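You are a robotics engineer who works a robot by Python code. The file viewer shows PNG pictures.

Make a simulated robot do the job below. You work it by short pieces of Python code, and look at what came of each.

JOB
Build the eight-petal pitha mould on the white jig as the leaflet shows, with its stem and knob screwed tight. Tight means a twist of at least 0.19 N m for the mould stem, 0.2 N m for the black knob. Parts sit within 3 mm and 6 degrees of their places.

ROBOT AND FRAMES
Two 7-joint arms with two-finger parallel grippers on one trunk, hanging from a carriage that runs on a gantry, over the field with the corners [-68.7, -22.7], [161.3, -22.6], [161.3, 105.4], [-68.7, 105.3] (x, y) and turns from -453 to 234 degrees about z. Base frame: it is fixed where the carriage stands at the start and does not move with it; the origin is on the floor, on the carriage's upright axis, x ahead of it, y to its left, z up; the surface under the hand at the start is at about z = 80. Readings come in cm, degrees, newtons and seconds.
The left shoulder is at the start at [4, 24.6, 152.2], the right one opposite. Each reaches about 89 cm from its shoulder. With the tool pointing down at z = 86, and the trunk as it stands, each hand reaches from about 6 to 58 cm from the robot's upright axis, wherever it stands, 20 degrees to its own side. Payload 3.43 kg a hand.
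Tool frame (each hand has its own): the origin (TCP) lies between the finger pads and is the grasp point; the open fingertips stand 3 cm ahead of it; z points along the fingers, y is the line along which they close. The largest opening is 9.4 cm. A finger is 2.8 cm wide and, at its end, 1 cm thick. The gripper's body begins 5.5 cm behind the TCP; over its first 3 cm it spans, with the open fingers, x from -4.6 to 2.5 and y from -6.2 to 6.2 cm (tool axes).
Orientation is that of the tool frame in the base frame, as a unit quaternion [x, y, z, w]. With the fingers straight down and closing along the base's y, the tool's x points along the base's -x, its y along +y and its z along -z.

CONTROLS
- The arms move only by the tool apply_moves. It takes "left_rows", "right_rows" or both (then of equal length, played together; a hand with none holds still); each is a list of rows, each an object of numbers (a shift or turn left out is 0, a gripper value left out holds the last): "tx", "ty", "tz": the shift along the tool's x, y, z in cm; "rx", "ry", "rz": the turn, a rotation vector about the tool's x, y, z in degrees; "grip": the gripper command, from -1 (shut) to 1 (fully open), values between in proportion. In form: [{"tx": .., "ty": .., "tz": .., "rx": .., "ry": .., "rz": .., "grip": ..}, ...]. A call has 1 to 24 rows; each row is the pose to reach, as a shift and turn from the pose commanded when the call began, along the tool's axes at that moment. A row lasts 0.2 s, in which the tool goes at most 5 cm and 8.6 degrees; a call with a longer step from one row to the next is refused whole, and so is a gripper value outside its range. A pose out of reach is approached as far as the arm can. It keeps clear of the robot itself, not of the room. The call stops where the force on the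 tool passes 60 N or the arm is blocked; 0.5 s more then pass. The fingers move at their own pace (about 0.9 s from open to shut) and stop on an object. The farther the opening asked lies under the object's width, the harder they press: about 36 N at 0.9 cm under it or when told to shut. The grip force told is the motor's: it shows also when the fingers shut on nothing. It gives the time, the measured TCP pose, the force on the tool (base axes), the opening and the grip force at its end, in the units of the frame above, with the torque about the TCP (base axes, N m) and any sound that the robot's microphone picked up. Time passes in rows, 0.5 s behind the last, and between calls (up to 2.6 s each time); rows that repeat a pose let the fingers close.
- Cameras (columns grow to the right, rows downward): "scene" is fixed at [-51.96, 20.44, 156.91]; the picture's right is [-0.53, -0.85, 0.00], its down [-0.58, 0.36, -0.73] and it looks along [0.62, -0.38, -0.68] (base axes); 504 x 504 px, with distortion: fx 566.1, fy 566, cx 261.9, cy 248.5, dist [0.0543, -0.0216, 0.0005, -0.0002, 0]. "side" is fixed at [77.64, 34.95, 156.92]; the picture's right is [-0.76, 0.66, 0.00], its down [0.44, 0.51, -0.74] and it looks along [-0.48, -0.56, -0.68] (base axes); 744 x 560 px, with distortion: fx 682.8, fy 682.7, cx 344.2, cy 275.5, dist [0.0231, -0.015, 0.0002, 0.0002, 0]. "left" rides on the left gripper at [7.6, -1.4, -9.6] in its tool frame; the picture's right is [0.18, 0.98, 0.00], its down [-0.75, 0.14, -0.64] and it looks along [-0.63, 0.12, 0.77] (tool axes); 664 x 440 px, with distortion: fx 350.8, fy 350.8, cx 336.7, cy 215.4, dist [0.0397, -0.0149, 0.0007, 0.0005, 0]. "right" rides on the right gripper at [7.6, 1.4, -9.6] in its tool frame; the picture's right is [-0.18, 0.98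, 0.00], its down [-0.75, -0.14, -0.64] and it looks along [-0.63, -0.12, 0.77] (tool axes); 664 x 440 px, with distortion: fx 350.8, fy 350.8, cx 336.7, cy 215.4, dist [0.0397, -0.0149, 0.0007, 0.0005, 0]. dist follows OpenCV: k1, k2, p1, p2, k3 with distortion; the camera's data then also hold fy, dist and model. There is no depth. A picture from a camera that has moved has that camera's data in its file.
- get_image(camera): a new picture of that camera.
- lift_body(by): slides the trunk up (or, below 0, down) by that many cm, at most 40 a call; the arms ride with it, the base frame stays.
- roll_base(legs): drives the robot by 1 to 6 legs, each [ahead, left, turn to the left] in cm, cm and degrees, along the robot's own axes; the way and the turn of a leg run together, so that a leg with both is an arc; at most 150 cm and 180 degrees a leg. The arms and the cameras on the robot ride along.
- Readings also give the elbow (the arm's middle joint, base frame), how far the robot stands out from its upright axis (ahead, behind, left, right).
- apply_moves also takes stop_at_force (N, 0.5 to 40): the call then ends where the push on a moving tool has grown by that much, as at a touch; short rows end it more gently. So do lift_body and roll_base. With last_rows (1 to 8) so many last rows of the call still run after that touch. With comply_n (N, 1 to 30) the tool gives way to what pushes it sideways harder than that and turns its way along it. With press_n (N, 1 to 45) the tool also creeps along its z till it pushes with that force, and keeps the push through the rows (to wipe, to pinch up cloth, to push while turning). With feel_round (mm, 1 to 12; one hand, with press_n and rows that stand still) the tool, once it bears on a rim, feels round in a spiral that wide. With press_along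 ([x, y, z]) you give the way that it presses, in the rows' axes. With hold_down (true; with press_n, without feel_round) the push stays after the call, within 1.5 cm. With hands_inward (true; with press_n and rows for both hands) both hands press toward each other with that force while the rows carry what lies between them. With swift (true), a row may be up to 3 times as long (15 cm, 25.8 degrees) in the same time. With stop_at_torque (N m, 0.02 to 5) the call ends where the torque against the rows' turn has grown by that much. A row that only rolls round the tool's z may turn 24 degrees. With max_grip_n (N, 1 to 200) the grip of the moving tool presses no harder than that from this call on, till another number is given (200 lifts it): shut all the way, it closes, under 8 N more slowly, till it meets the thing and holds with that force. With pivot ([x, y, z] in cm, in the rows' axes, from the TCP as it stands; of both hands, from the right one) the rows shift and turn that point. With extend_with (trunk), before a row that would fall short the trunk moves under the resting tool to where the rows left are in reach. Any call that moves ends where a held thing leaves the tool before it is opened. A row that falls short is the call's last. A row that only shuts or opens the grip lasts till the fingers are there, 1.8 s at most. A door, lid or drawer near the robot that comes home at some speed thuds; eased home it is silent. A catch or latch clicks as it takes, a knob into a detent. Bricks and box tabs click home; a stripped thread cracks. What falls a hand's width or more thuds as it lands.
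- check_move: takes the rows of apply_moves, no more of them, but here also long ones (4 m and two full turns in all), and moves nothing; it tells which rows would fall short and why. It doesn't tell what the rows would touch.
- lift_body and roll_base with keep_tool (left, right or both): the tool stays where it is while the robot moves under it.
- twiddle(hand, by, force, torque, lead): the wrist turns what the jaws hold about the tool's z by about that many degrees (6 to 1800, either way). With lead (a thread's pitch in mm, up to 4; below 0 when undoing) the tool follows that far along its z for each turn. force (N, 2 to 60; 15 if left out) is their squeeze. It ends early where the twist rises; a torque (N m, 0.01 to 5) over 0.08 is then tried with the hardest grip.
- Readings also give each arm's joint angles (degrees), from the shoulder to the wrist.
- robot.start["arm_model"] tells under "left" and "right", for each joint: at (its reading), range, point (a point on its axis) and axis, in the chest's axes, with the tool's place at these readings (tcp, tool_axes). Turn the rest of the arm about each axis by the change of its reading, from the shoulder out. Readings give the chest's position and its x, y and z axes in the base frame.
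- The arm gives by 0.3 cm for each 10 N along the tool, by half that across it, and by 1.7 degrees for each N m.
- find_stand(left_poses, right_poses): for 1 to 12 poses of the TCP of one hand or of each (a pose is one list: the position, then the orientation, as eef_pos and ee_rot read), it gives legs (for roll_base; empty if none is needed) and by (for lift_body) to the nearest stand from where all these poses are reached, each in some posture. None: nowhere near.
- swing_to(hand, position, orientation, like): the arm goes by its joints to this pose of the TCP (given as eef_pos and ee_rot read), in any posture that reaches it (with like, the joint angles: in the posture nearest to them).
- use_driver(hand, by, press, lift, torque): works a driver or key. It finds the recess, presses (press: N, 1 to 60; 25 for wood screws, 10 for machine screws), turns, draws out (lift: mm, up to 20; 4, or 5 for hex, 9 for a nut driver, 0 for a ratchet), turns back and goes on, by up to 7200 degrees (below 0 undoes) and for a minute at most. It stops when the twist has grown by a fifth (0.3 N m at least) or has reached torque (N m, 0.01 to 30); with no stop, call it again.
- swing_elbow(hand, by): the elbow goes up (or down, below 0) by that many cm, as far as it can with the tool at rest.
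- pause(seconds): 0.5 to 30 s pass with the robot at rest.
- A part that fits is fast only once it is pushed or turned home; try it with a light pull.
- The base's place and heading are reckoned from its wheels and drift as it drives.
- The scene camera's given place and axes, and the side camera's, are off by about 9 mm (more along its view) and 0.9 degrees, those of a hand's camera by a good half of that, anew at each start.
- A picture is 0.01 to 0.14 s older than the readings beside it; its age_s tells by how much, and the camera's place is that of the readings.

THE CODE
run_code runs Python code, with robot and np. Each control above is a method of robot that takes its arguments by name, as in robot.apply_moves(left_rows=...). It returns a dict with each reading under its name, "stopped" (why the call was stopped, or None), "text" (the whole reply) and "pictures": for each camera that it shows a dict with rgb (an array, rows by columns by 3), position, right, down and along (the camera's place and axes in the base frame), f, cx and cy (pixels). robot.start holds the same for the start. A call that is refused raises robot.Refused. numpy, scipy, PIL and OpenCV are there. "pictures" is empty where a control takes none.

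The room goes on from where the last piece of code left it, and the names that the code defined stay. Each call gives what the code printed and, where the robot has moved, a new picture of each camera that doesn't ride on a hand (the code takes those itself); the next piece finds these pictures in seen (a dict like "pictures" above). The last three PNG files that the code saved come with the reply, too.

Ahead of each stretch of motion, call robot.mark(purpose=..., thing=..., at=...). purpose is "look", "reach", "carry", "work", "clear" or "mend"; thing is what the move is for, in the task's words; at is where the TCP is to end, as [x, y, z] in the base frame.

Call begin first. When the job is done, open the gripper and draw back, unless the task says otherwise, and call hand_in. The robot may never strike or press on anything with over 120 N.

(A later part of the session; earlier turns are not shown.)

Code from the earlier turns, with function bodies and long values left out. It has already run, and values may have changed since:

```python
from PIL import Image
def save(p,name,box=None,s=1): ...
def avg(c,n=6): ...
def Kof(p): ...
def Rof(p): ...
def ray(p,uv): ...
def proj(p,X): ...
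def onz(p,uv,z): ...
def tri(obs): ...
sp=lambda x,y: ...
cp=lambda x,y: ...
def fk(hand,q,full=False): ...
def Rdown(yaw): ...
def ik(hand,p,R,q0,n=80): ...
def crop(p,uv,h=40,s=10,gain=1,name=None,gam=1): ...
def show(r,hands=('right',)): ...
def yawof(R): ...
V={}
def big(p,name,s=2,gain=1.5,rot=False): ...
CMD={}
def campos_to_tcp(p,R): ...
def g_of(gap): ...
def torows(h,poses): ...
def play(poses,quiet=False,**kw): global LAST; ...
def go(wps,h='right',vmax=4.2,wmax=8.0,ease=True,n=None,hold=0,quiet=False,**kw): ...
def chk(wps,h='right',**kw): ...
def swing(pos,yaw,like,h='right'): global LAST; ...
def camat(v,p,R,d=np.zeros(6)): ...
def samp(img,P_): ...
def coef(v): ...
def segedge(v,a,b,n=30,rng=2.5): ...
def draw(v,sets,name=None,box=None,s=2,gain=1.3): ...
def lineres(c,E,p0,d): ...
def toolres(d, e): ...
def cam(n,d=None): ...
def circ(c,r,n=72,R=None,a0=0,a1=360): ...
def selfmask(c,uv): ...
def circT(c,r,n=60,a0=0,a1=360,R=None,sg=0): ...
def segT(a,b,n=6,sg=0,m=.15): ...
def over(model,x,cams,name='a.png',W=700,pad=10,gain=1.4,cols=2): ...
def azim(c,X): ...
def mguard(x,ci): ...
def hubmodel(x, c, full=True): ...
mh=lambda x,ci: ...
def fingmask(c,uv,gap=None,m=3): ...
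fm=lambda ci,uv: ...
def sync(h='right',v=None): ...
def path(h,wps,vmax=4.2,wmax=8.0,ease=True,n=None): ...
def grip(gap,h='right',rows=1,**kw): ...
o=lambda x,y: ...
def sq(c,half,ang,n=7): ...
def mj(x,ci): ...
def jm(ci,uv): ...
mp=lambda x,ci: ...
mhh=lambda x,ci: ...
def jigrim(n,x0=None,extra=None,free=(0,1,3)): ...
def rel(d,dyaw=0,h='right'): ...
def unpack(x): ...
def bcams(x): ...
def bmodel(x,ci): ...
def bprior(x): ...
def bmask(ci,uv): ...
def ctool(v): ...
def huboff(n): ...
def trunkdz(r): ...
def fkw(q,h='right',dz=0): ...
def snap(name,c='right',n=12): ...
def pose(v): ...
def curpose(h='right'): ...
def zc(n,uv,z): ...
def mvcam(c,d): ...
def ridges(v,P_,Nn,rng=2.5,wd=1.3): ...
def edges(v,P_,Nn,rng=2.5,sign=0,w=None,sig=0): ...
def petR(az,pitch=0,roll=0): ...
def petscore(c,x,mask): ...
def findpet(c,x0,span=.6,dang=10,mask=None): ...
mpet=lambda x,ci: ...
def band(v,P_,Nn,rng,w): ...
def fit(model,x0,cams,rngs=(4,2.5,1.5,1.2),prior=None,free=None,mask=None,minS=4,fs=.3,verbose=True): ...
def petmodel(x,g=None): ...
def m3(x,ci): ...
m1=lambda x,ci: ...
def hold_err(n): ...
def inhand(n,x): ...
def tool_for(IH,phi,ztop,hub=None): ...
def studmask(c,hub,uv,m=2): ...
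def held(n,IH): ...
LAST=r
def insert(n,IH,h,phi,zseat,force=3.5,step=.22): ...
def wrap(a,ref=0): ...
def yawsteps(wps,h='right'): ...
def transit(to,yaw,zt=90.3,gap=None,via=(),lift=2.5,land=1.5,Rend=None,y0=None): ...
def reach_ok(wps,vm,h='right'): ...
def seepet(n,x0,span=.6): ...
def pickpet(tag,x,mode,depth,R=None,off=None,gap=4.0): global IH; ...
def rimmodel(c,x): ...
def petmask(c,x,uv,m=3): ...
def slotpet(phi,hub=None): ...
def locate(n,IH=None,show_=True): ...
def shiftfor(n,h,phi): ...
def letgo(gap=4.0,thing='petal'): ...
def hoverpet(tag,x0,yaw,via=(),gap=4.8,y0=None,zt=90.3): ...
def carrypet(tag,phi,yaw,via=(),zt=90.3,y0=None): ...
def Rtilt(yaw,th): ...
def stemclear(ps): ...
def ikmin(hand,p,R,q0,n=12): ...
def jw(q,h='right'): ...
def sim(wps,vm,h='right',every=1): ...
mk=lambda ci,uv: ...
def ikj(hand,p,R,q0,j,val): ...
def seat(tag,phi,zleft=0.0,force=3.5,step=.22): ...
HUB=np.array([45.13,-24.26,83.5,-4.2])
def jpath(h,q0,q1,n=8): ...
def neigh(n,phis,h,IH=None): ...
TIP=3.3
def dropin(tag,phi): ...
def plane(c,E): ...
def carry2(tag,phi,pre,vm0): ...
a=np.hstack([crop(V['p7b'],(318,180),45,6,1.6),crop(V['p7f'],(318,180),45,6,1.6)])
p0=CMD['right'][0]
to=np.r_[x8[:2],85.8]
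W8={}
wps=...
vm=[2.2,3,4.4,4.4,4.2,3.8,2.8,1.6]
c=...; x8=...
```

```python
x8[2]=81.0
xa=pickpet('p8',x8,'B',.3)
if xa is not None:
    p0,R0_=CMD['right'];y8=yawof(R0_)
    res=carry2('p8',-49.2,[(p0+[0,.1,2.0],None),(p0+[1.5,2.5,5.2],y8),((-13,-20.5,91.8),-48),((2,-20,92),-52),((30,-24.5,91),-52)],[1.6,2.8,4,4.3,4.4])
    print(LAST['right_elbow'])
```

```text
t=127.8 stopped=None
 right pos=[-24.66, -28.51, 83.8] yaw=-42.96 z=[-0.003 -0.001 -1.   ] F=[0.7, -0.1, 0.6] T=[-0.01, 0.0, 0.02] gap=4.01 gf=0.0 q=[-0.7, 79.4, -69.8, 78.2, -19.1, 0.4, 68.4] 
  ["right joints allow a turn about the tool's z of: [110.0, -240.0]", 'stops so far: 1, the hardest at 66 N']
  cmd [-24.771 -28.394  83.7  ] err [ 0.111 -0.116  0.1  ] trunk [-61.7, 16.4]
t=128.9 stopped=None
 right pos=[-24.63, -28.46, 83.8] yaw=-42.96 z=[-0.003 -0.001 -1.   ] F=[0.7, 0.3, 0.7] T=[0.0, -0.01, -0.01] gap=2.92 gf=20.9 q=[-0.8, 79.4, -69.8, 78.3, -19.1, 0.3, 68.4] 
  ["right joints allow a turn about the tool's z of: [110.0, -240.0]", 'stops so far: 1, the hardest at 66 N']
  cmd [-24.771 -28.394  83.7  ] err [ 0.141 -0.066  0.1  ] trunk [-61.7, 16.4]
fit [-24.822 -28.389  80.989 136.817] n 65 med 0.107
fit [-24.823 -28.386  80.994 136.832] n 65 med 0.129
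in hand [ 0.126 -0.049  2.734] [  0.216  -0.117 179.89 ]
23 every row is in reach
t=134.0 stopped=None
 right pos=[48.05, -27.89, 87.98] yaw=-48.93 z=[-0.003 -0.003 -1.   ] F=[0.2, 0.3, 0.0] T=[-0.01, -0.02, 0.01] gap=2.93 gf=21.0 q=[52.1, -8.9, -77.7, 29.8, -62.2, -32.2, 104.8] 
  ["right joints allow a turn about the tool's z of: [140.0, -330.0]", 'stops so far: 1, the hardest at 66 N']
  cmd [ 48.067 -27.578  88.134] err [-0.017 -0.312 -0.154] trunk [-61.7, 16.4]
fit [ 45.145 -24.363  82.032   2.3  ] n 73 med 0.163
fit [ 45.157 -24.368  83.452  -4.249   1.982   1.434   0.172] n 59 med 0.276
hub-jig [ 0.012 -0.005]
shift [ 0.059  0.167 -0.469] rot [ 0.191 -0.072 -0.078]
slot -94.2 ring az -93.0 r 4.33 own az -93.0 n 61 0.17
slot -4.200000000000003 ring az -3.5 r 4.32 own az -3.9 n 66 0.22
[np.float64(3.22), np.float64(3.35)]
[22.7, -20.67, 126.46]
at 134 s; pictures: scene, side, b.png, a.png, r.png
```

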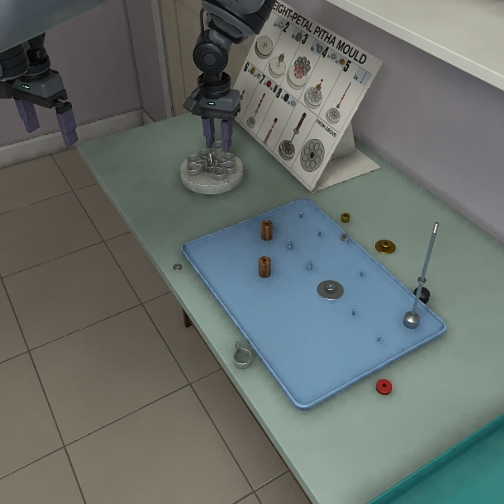

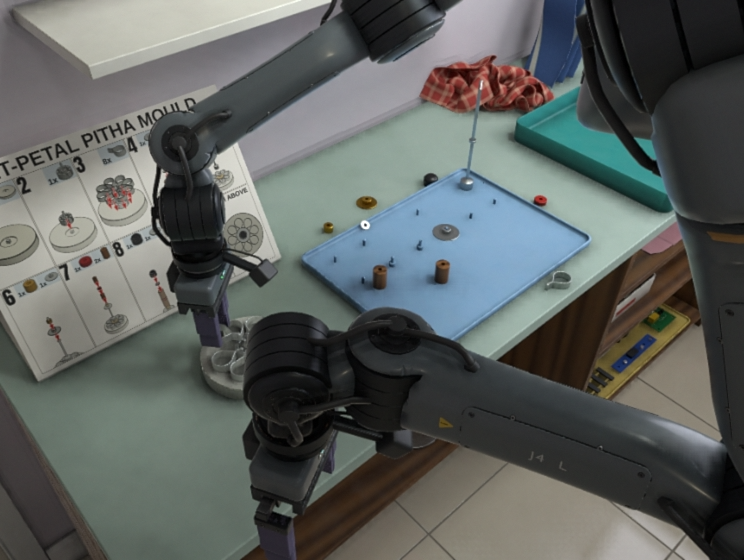

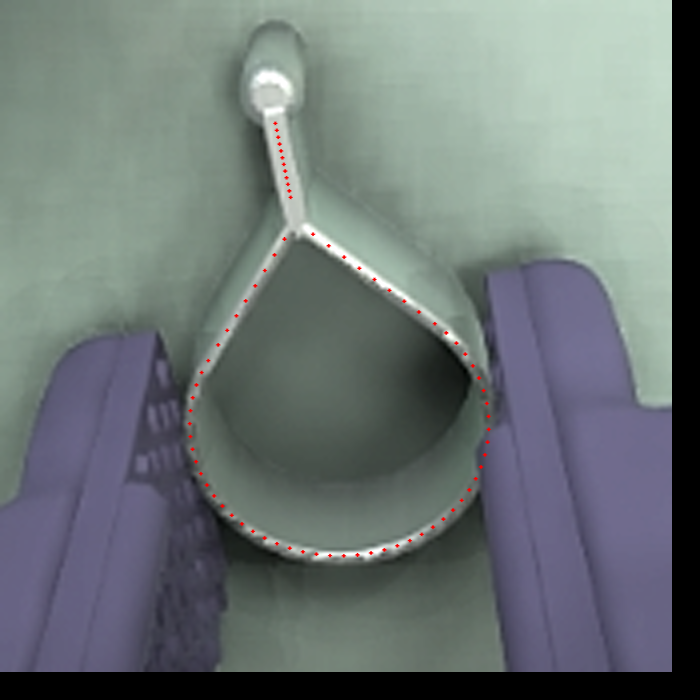

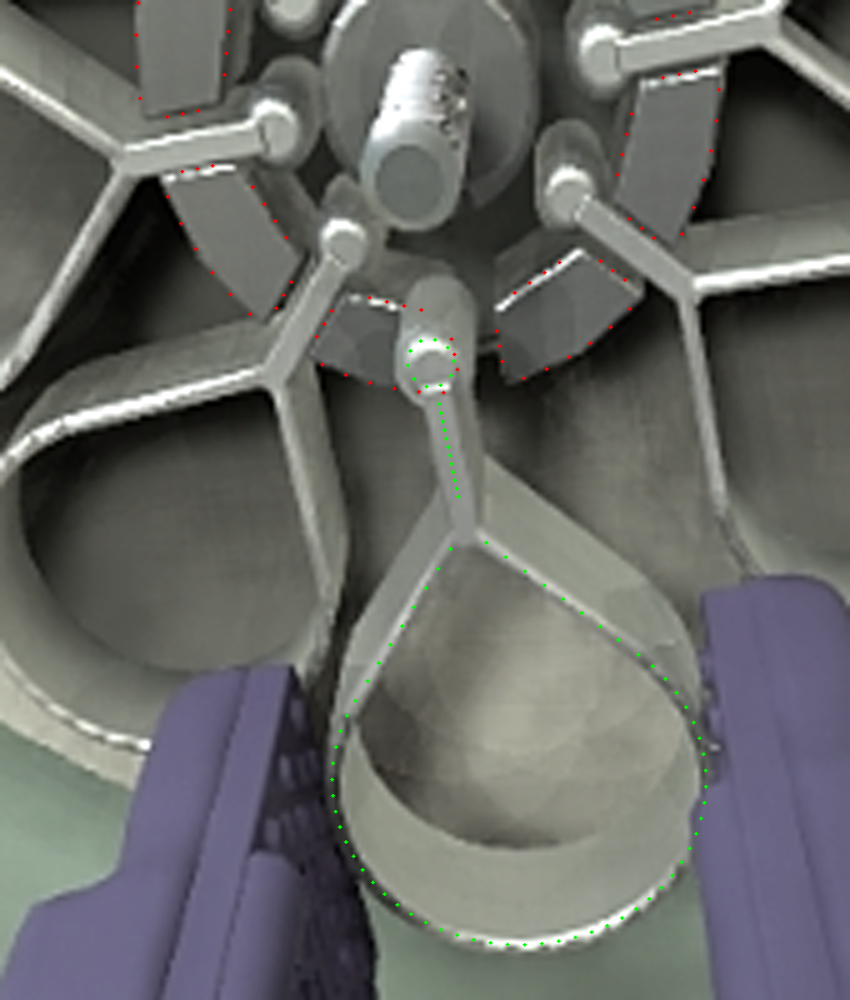

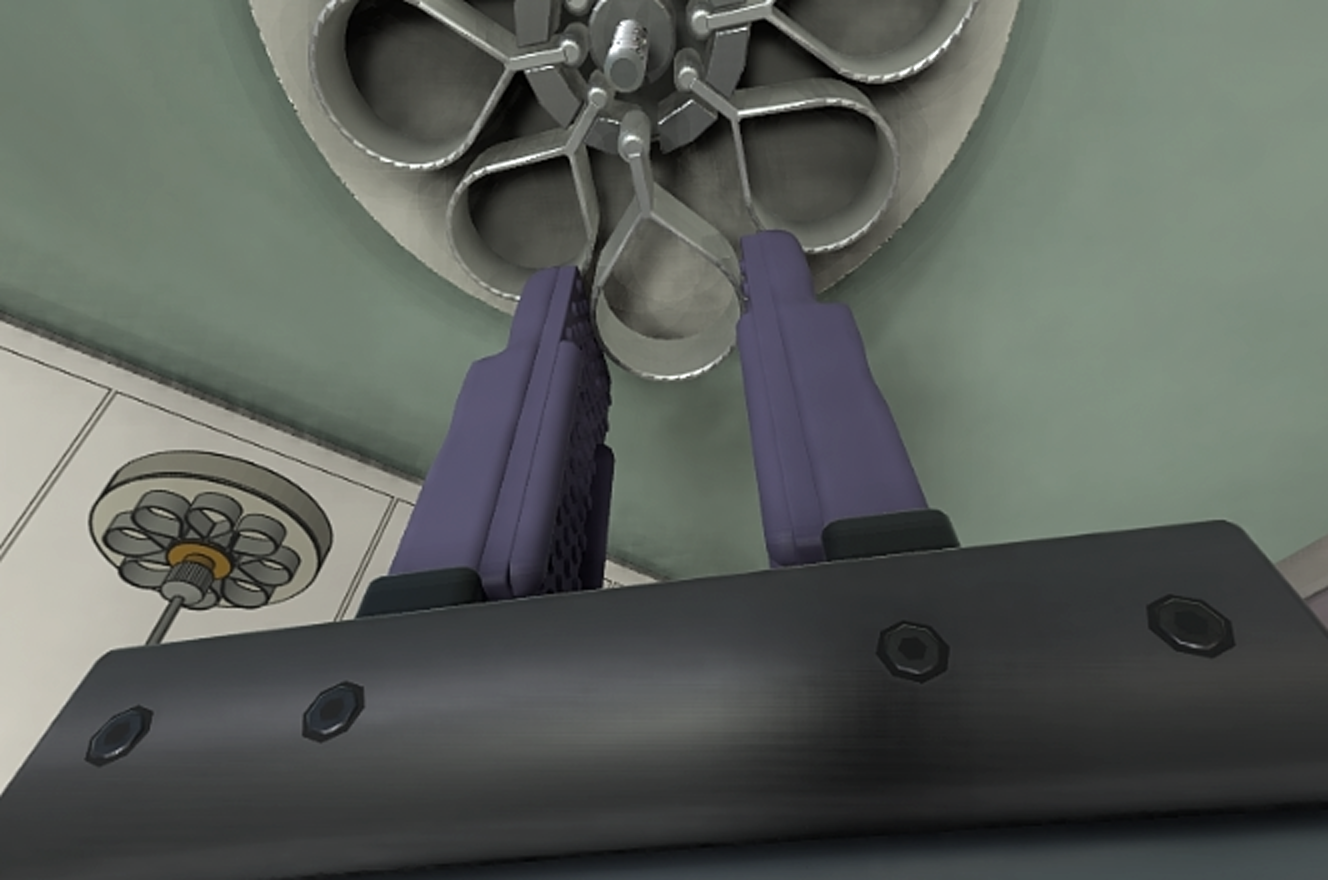

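```python
up=seat('p8',-49.2,zleft=.62,force=3)
c=ctool('p8f');Image.open('a.png').save('b.png')
if up<.8: dropin('p8',-49.2)
```

```text
fit [ 45.145 -24.363  82.032   2.3  ] n 73 med 0.163
fit [ 45.157 -24.368  83.452  -4.249   1.982   1.434   0.172] n 59 med 0.276
hub-jig [ 0.012 -0.005]
shift [ 0.059  0.167 -0.469] rot [ 0.191 -0.072 -0.078]
fit [ 45.116 -24.375  82.098   2.3  ] n 73 med 0.14
fit [ 45.144 -24.363  83.518  -4.16    1.982   1.434   0.172] n 57 med 0.291
hub-jig [0.028 0.012]
shift [ 0.053 -0.067 -0.163] rot [ 0.324 -0.203  0.018]
t=136.2 stopped=None
 right pos=[48.12, -27.61, 86.86] yaw=-49.03 z=[-0.007 -0.006 -1.   ] F=[-0.5, -0.2, -0.2] T=[0.01, 0.01, 0.03] gap=2.93 gf=21.3 q=[51.5, -11.2, -77.9, 24.6, -59.5, -31.1, 101.5] 
  ["right joints allow a turn about the tool's z of: [140.0, -320.0]", 'stops so far: 1, the hardest at 66 N']
  cmd [ 48.145 -27.484  86.892] err [-0.025 -0.126 -0.032] trunk [-61.7, 16.4]
fit [ 45.135 -24.34   82.041   2.3  ] n 72 med 0.151
fit [ 45.165 -24.339  83.461  -4.254   1.982   1.434   0.172] n 62 med 0.272
hub-jig [0.03  0.001]
petal top over hub top 0.6448579033873045
fit [ 45.183 -24.322  82.034   2.3  ] n 87 med 0.191
fit [ 45.201 -24.307  83.454  -4.121   1.982   1.434   0.172] n 65 med 0.274
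hub-jig [0.019 0.015]
fit [ 47.995 -27.569  83.454 130.546] n 72 med 0.2
fit [ 48.014 -27.597  83.388 130.625] n 72 med 0.128
top over hub -0.06662134398766284 r 4.328295118663877 az -49.37521610973319
at 138 s; pictures: scene, side, b.png, a.png
```

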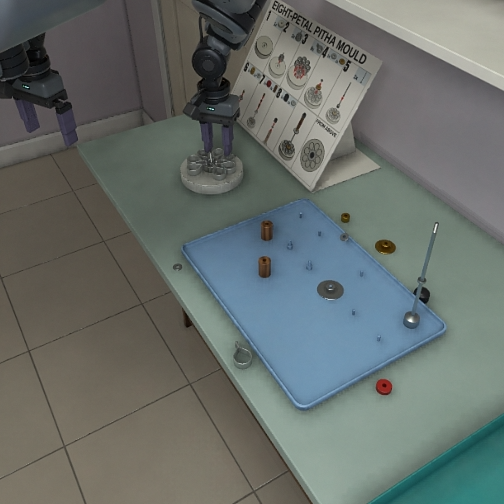

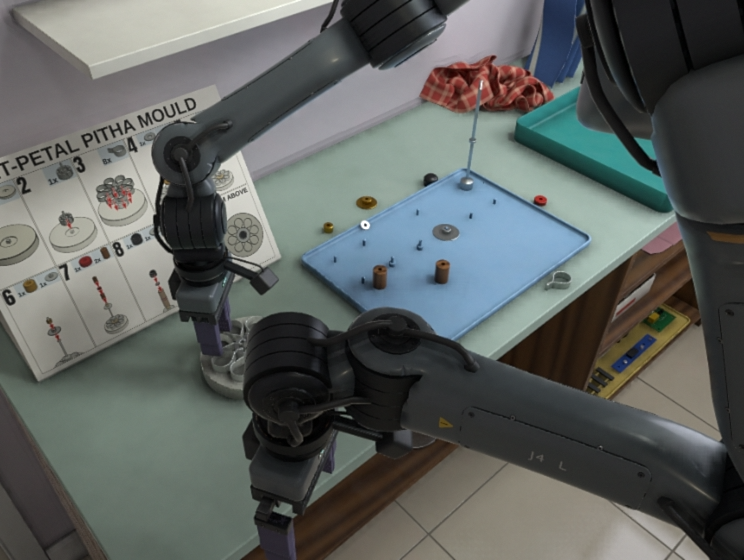

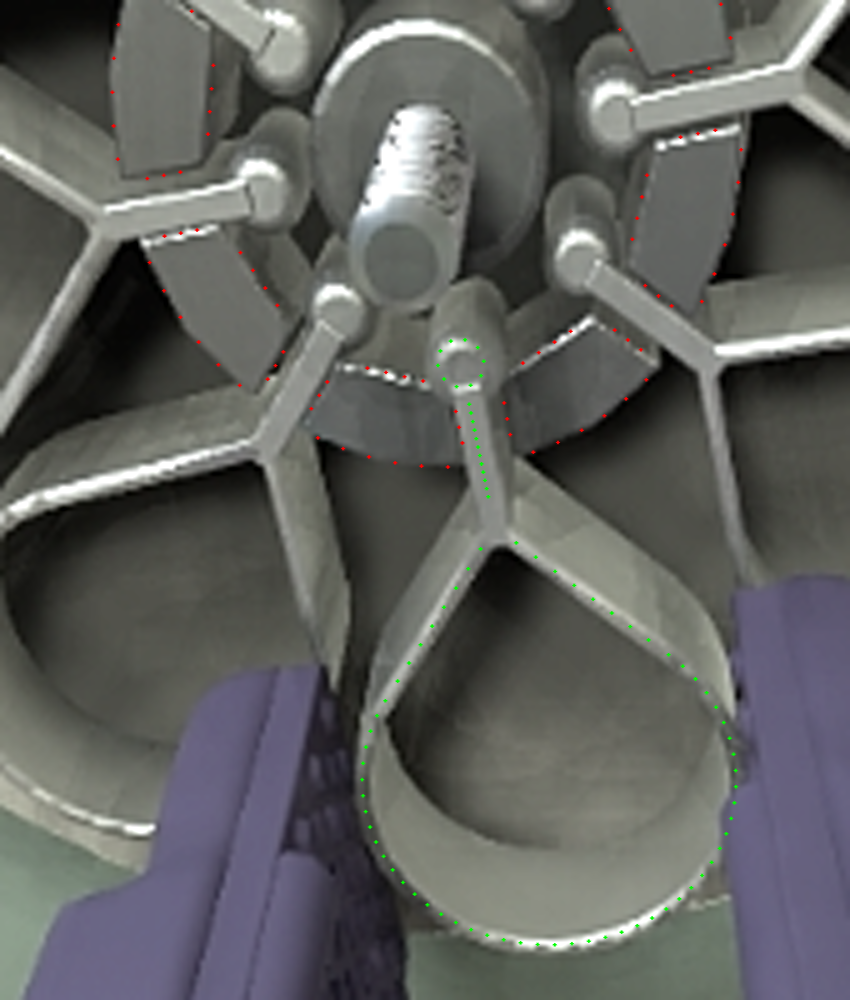

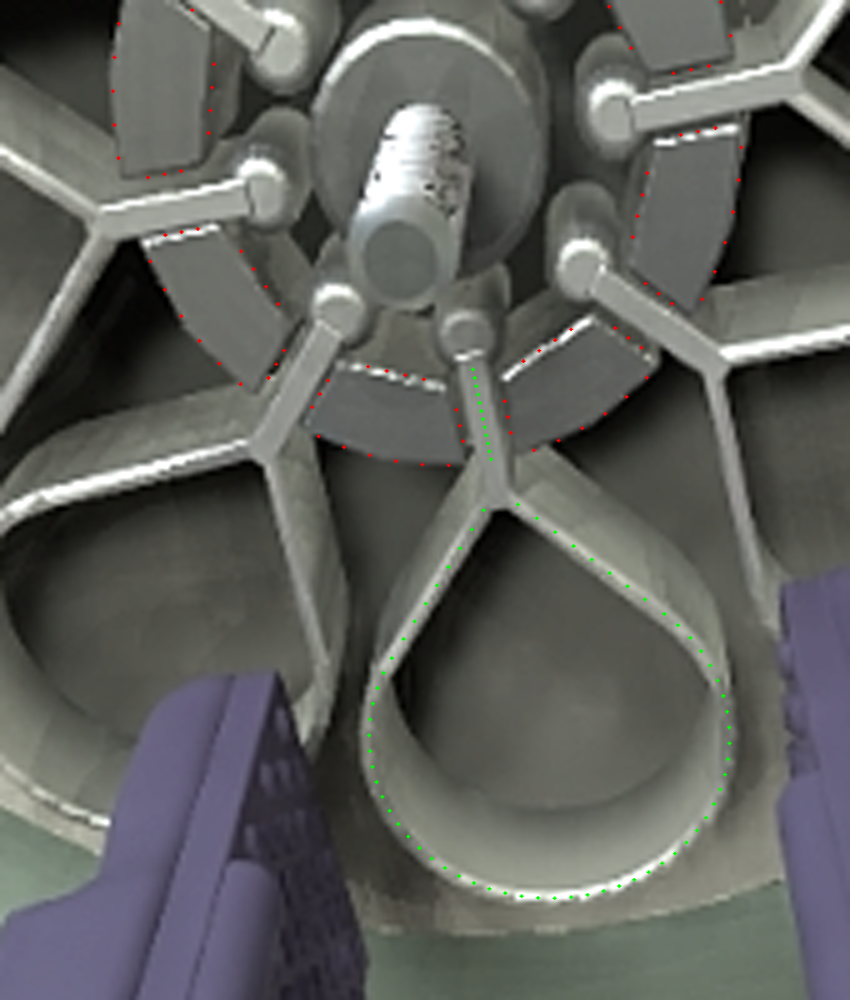

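```python
c=cam('r2');E1=segedge(c,(420,15),(650,59),40,4);print(onz(c,E1[[0,len(E1)//2,-1]],81.12))
c=cam('p4a');E1=segedge(c,(412,12),(505,230),40,4);print(onz(c,E1[[0,len(E1)//2,-1]],81.12))
p0,R0_=CMD['right'];x5p=np.array([-2.85,-4.65,81.0,-12.]);R5=Rdown(-52);to=x5p[:3]+[0,0,4.8]-R5@np.array([-.8,0,0]);print(to)
wps=[(np.r_[p0[:2],89.3],None),(p0*[1,1,0]+[-1.5,.6,90.5],-49.5,4.2),((14,-12,90.5),-51),(to+[2.5,-1,3.8],-52),(to+[.5,-.2,1.8],None),(to,None)];vm=[2.2,3,4.3,4,2.8,1.6]
ok=reach_ok(wps+[(to-[0,0,2.2],None)],vm+[1.5]);sim(wps,vm,every=3)
```

```text
[[-0.479 -7.277 81.12 ]
 [ 5.794 -7.246 81.12 ]
 [12.136 -7.223 81.12 ]]
[[ 9.546 -7.184 81.12 ]
 [14.858 -7.217 81.12 ]
 [21.373 -7.525 81.12 ]]
[-3.343 -4.02  85.8  ]
20 every row is in reach
[ 48.2 -27.6  87.6] [ 52. -10. -78.  28. -61. -32. 103.] elbow [ 23. -20. 127.] j5 [ 46. -31. 113.]
[ 40.9 -24.4  90.5] [ 46.   9. -76.  66. -74. -41. 124.] elbow [ 13. -25. 124.] j5 [ 40. -29. 115.]
[ 29.2 -19.   90.5] [ 37.  27. -76.  94. -77. -47. 136.] elbow [  1. -25. 122.] j5 [ 29. -25. 115.]
[ 17.5 -13.6  90.5] [ 27.  44. -80. 114. -68. -52. 134.] elbow [-10. -23. 123.] j5 [ 17. -20. 114.]
[ 6.5 -8.5 90. ] [ 17.  63. -89. 124. -35. -56. 110.] elbow [-20. -21. 129.] j5 [  3. -14. 113.]
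[-2.7 -4.3 87.7] [   9.   71. -101.  121.    2.  -49.   83.] elbow [-24. -18. 133.] j5 [ -8.  -7. 112.]
at 138 s; pictures: scene, side
```

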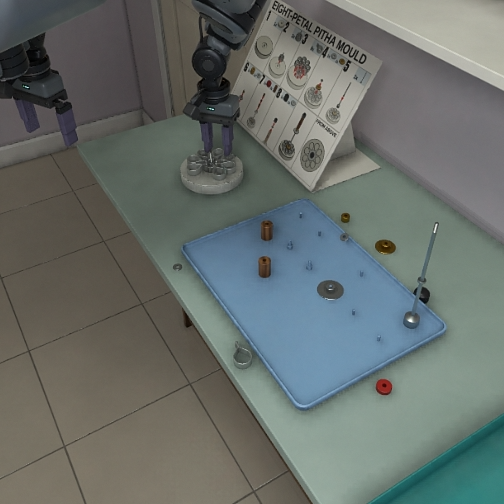

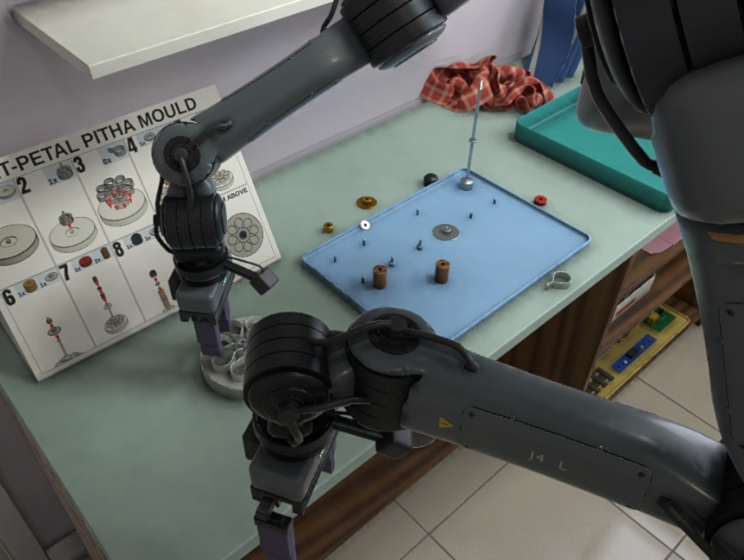

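```python
robot.mark(purpose='reach',thing='petal',at=[float(a) for a in to]);go(wps,vmax=vm);print(LAST['right_elbow'])
x5p,nn,md=seepet('p5a',x5p);c=cam('p5a');x5p=fit(mpet,x5p,[c],rngs=(1.5,),free=[0,1,2,3],mask=lambda ci,uv:fingmask(c,uv,m=1))
```

```text
t=141.7 stopped=None
 right pos=[-3.22, -3.78, 85.88] yaw=-51.95 z=[ 0.004  0.005 -1.   ] F=[0.4, 0.0, 0.9] T=[0.0, -0.02, -0.02] gap=4.19 gf=0.1 q=[8.2, 69.1, -101.7, 116.9, 4.0, -47.2, 82.6] 
  ["right joints allow a turn about the tool's z of: [90.0, -270.0]", 'stops so far: 1, the hardest at 66 N']
  cmd [-3.343 -4.02  85.8  ] err [0.123 0.24  0.08 ] trunk [-61.7, 16.4]
[-23.52, -17.89, 131.45]
fit [ -2.863  -4.868  81.    -10.466] n 73 med 0.104
fit [ -2.867  -4.86   81.017 -10.478] n 73 med 0.13
at 142 s; pictures: scene, side, b.png, r.png
```

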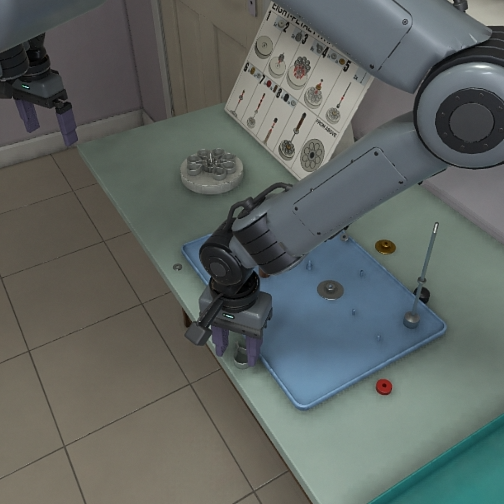

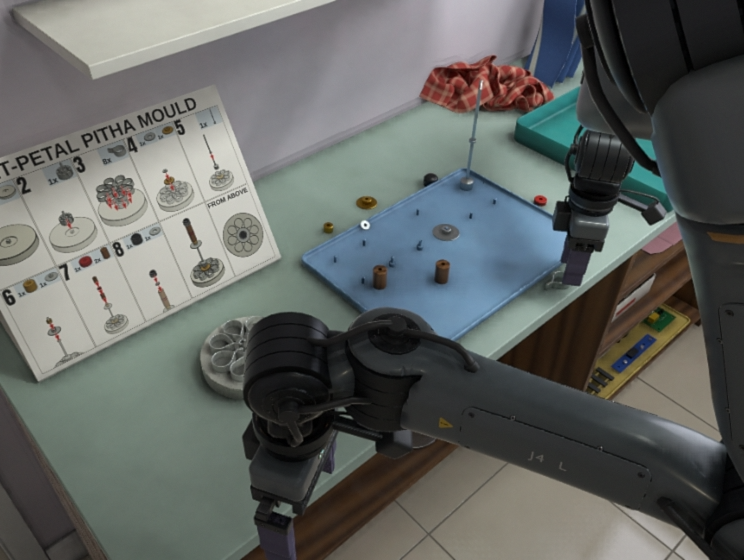

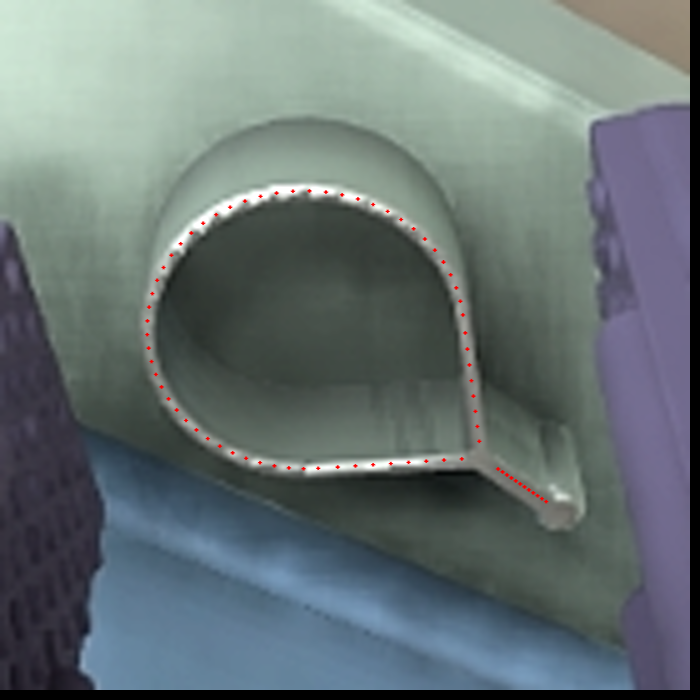

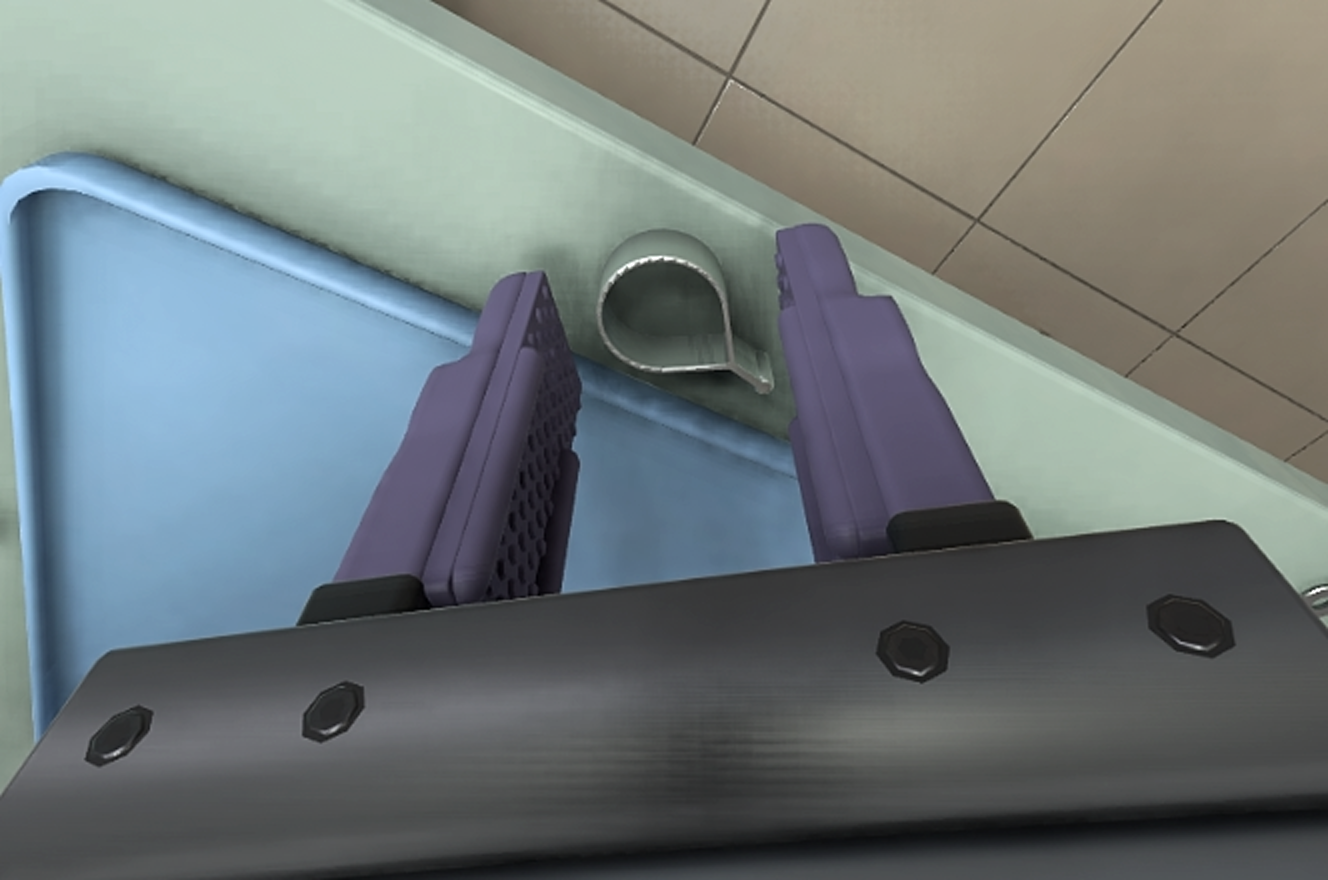

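```python
R5=Rdown(-51.5)
xa=pickpet('p5',x5p,'A',0,R=R5,off=np.array([0,0,TIP-.62])-R5@np.array([-.8,0,0]),gap=3.65)
if xa is not None:
    p0,R0_=CMD['right'];y8=yawof(R0_)
    res=carry2('p5',130.8,[(p0+[0,0.05,2.2],None),(p0+[2.5,-1,5.6],y8),((15,-12,90.8),-65)],[1.6,2.8,4.2])
    print(LAST['right_elbow'])
```

```text
t=143.1 stopped=None
 right pos=[-3.41, -4.37, 83.68] yaw=-52.05 z=[ 0.004  0.003 -1.   ] F=[0.5, 0.7, 0.5] T=[-0.05, -0.01, -0.02] gap=3.6 gf=0.0 q=[9.6, 66.5, -102.8, 112.1, 3.1, -45.0, 84.3] 
  ["right joints allow a turn about the tool's z of: [100.0, -270.0]", 'stops so far: 1, the hardest at 66 N']
  cmd [-3.365 -4.234 83.697] err [-0.045 -0.136 -0.017] trunk [-61.7, 16.4]
t=144.1 stopped=None
 right pos=[-3.37, -4.35, 83.71] yaw=-51.70 z=[-0.001 -0.002 -1.   ] F=[0.1, 1.0, 0.0] T=[0.0, 0.01, -0.03] gap=2.94 gf=21.2 q=[9.5, 66.4, -102.9, 112.2, 3.5, -45.5, 83.7] 
  ["right joints allow a turn about the tool's z of: [100.0, -270.0]", 'stops so far: 1, the hardest at 66 N']
  cmd [-3.365 -4.234 83.697] err [-0.005 -0.116  0.013] trunk [-61.7, 16.4]
fit [ -2.977  -4.992  81.005 -10.585] n 43 med 0.186
fit [ -2.977  -4.989  81.011 -10.442] n 43 med 0.176
in hand [-0.843 -0.064  2.65 ] [ 138.806   -0.004 -179.87 ]
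17 every row is in reach
t=147.9 stopped=None
 right pos=[42.39, -20.39, 88.03] yaw=-90.49 z=[-0.001 -0.004 -1.   ] F=[0.5, 0.3, 0.0] T=[-0.02, 0.01, -0.01] gap=2.94 gf=20.4 q=[40.0, 4.8, -72.0, 62.7, -70.2, -48.0, 160.6] 
  ["right joints allow a turn about the tool's z of: [130.0, -360.0]", 'stops so far: 1, the hardest at 66 N']
  cmd [ 42.396 -20.159  88.049] err [-0.006 -0.231 -0.019] trunk [-61.7, 16.4]
fit [ 45.085 -24.375  82.102   2.3  ] n 165 med 0.14
fit [ 45.101 -24.309  83.522  -4.2     1.982   1.434   0.172] n 7 med 0.087
hub-jig [0.016 0.066]
shift [-0.059  0.097 -0.426] rot [ 0.141 -0.001  0.064]
slot 85.80000000000001 ring az 85.6 r 4.26 own az 91.3 n 33 0.18
slot 175.8 ring az 176.7 r 4.17 own az 177.5 n 22 0.08
[np.float64(3.29), np.float64(3.3)]
[13.63, -21.24, 121.11]
at 148 s; pictures: scene, side, b.png, a.png, r.png
```

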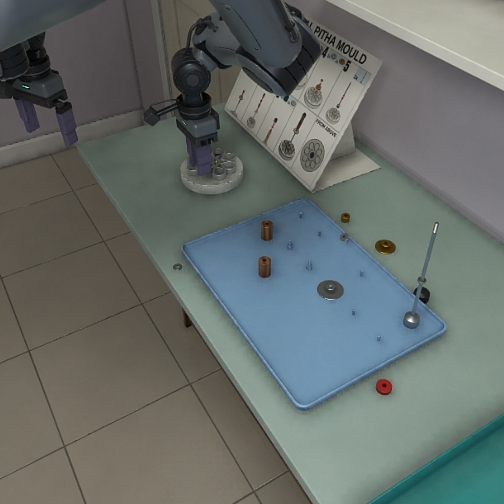

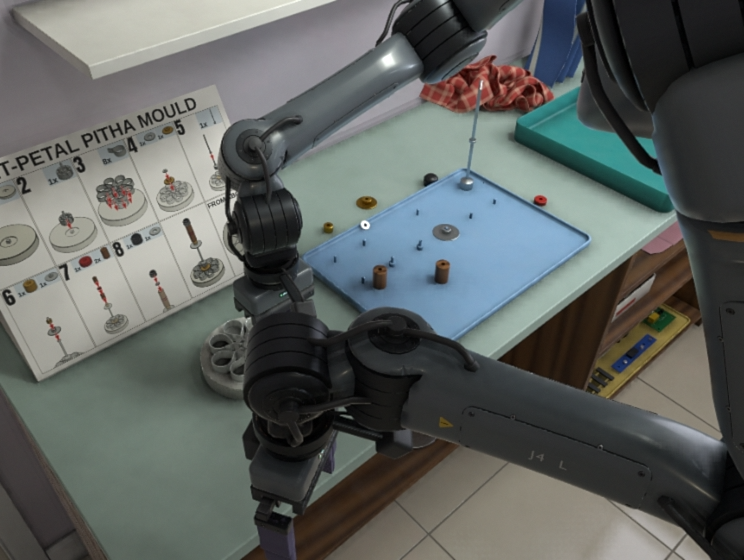

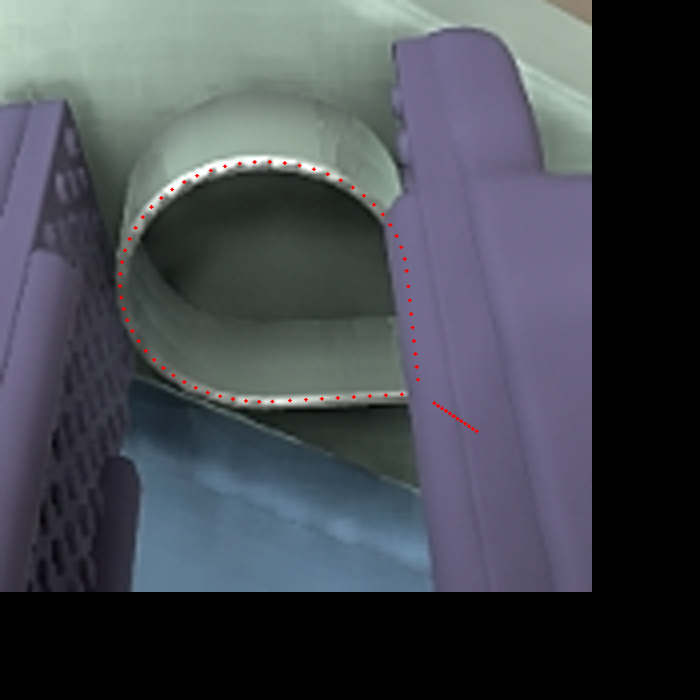

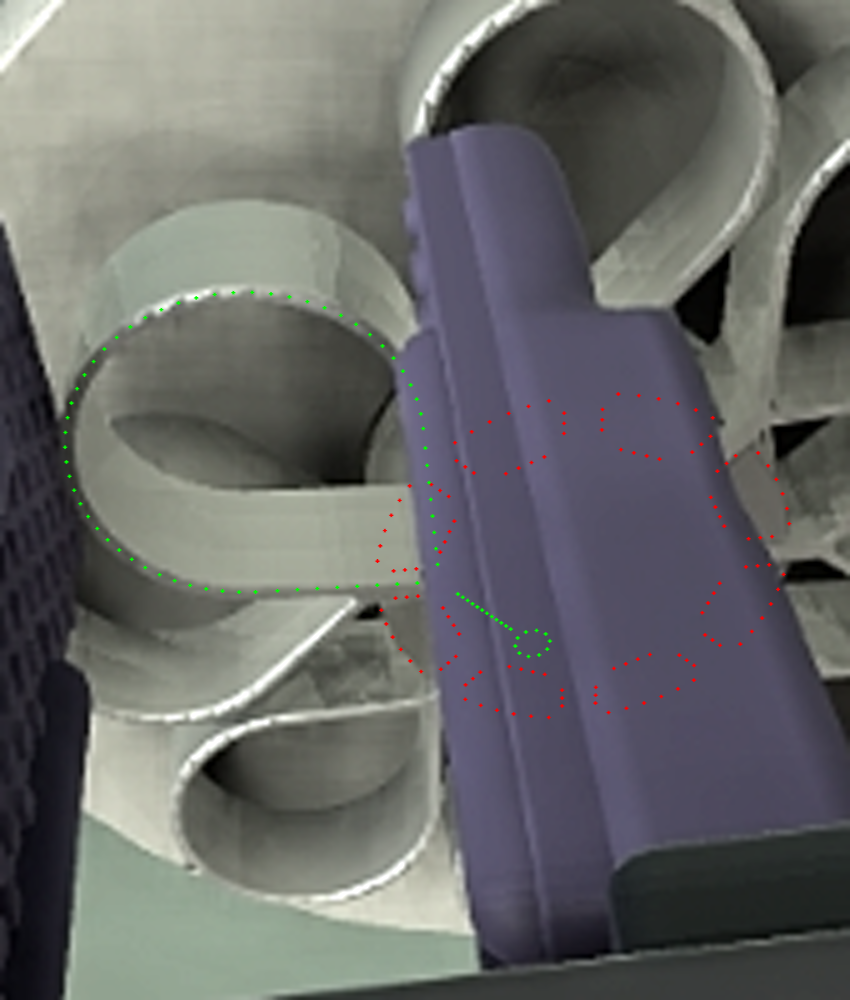

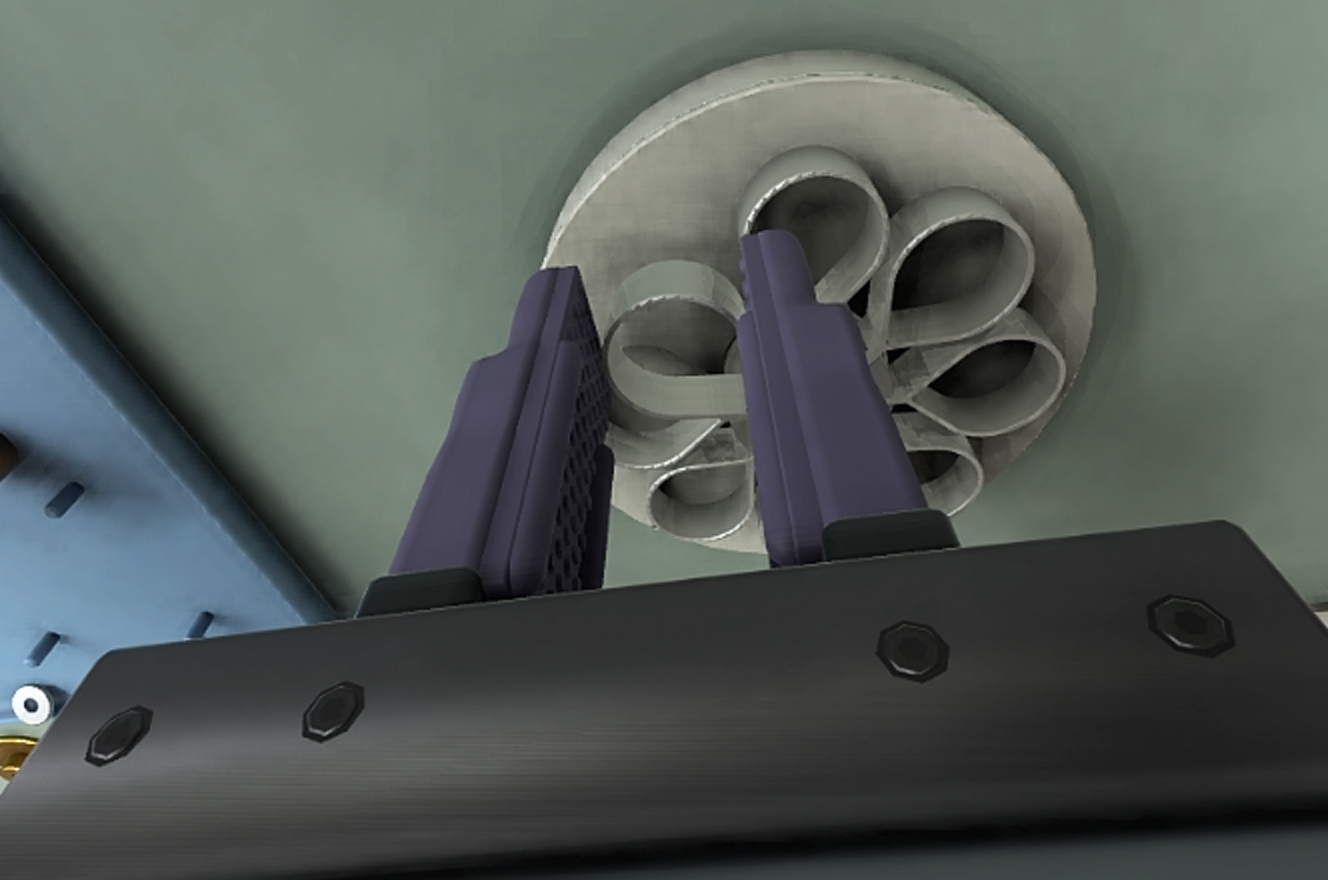

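```python
_locate=locate
def locate(n,IH=None,show_=True):
    j,h,xp=_locate(n,IH,show_)
    if len(fit.res)<30: h[:2]=j[:2]+[.025,.01];h[3]=HUB[3]
    return j,h,xp
up=seat('p5',130.8,zleft=.7,force=3)
Image.open('a.png').save('b.png');big(V['p5f'],'r.png',gain=1.2)
```

```text
fit [ 45.085 -24.375  82.102   2.3  ] n 165 med 0.14
fit [ 45.101 -24.309  83.522  -4.2     1.982   1.434   0.172] n 7 med 0.087
hub-jig [0.016 0.066]
shift [-0.05   0.041 -0.426] rot [ 0.141 -0.001  0.064]
fit [ 45.092 -24.408  82.119   2.3  ] n 161 med 0.148
fit [ 45.116 -24.425  83.539  -4.173   1.982   1.434   0.172] n 8 med 0.117
hub-jig [ 0.024 -0.017]
shift [ 0.013  0.003 -0.144] rot [0.086 0.015 0.032]
t=150.0 stopped=None
 right pos=[42.44, -20.3, 86.87] yaw=-90.49 z=[ 0.001 -0.004 -1.   ] F=[0.1, 0.5, 0.2] T=[-0.05, -0.02, -0.03] gap=2.94 gf=20.4 q=[38.5, 4.4, -71.0, 61.0, -67.6, -49.1, 157.1] 
  ["right joints allow a turn about the tool's z of: [130.0, -360.0]", 'stops so far: 1, the hardest at 66 N']
  cmd [ 42.364 -20.125  86.948] err [ 0.076 -0.175 -0.078] trunk [-61.7, 16.4]
fit [ 45.082 -24.37   82.084   2.3  ] n 134 med 0.119
fit [ 44.988 -24.36   83.504  -4.191   1.982   1.434   0.172] n 11 med 0.083
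hub-jig [-0.094  0.01 ]
petal top over hub top 0.685714972482458
at 150 s; pictures: scene, side, a.png, b.png, r.png
```

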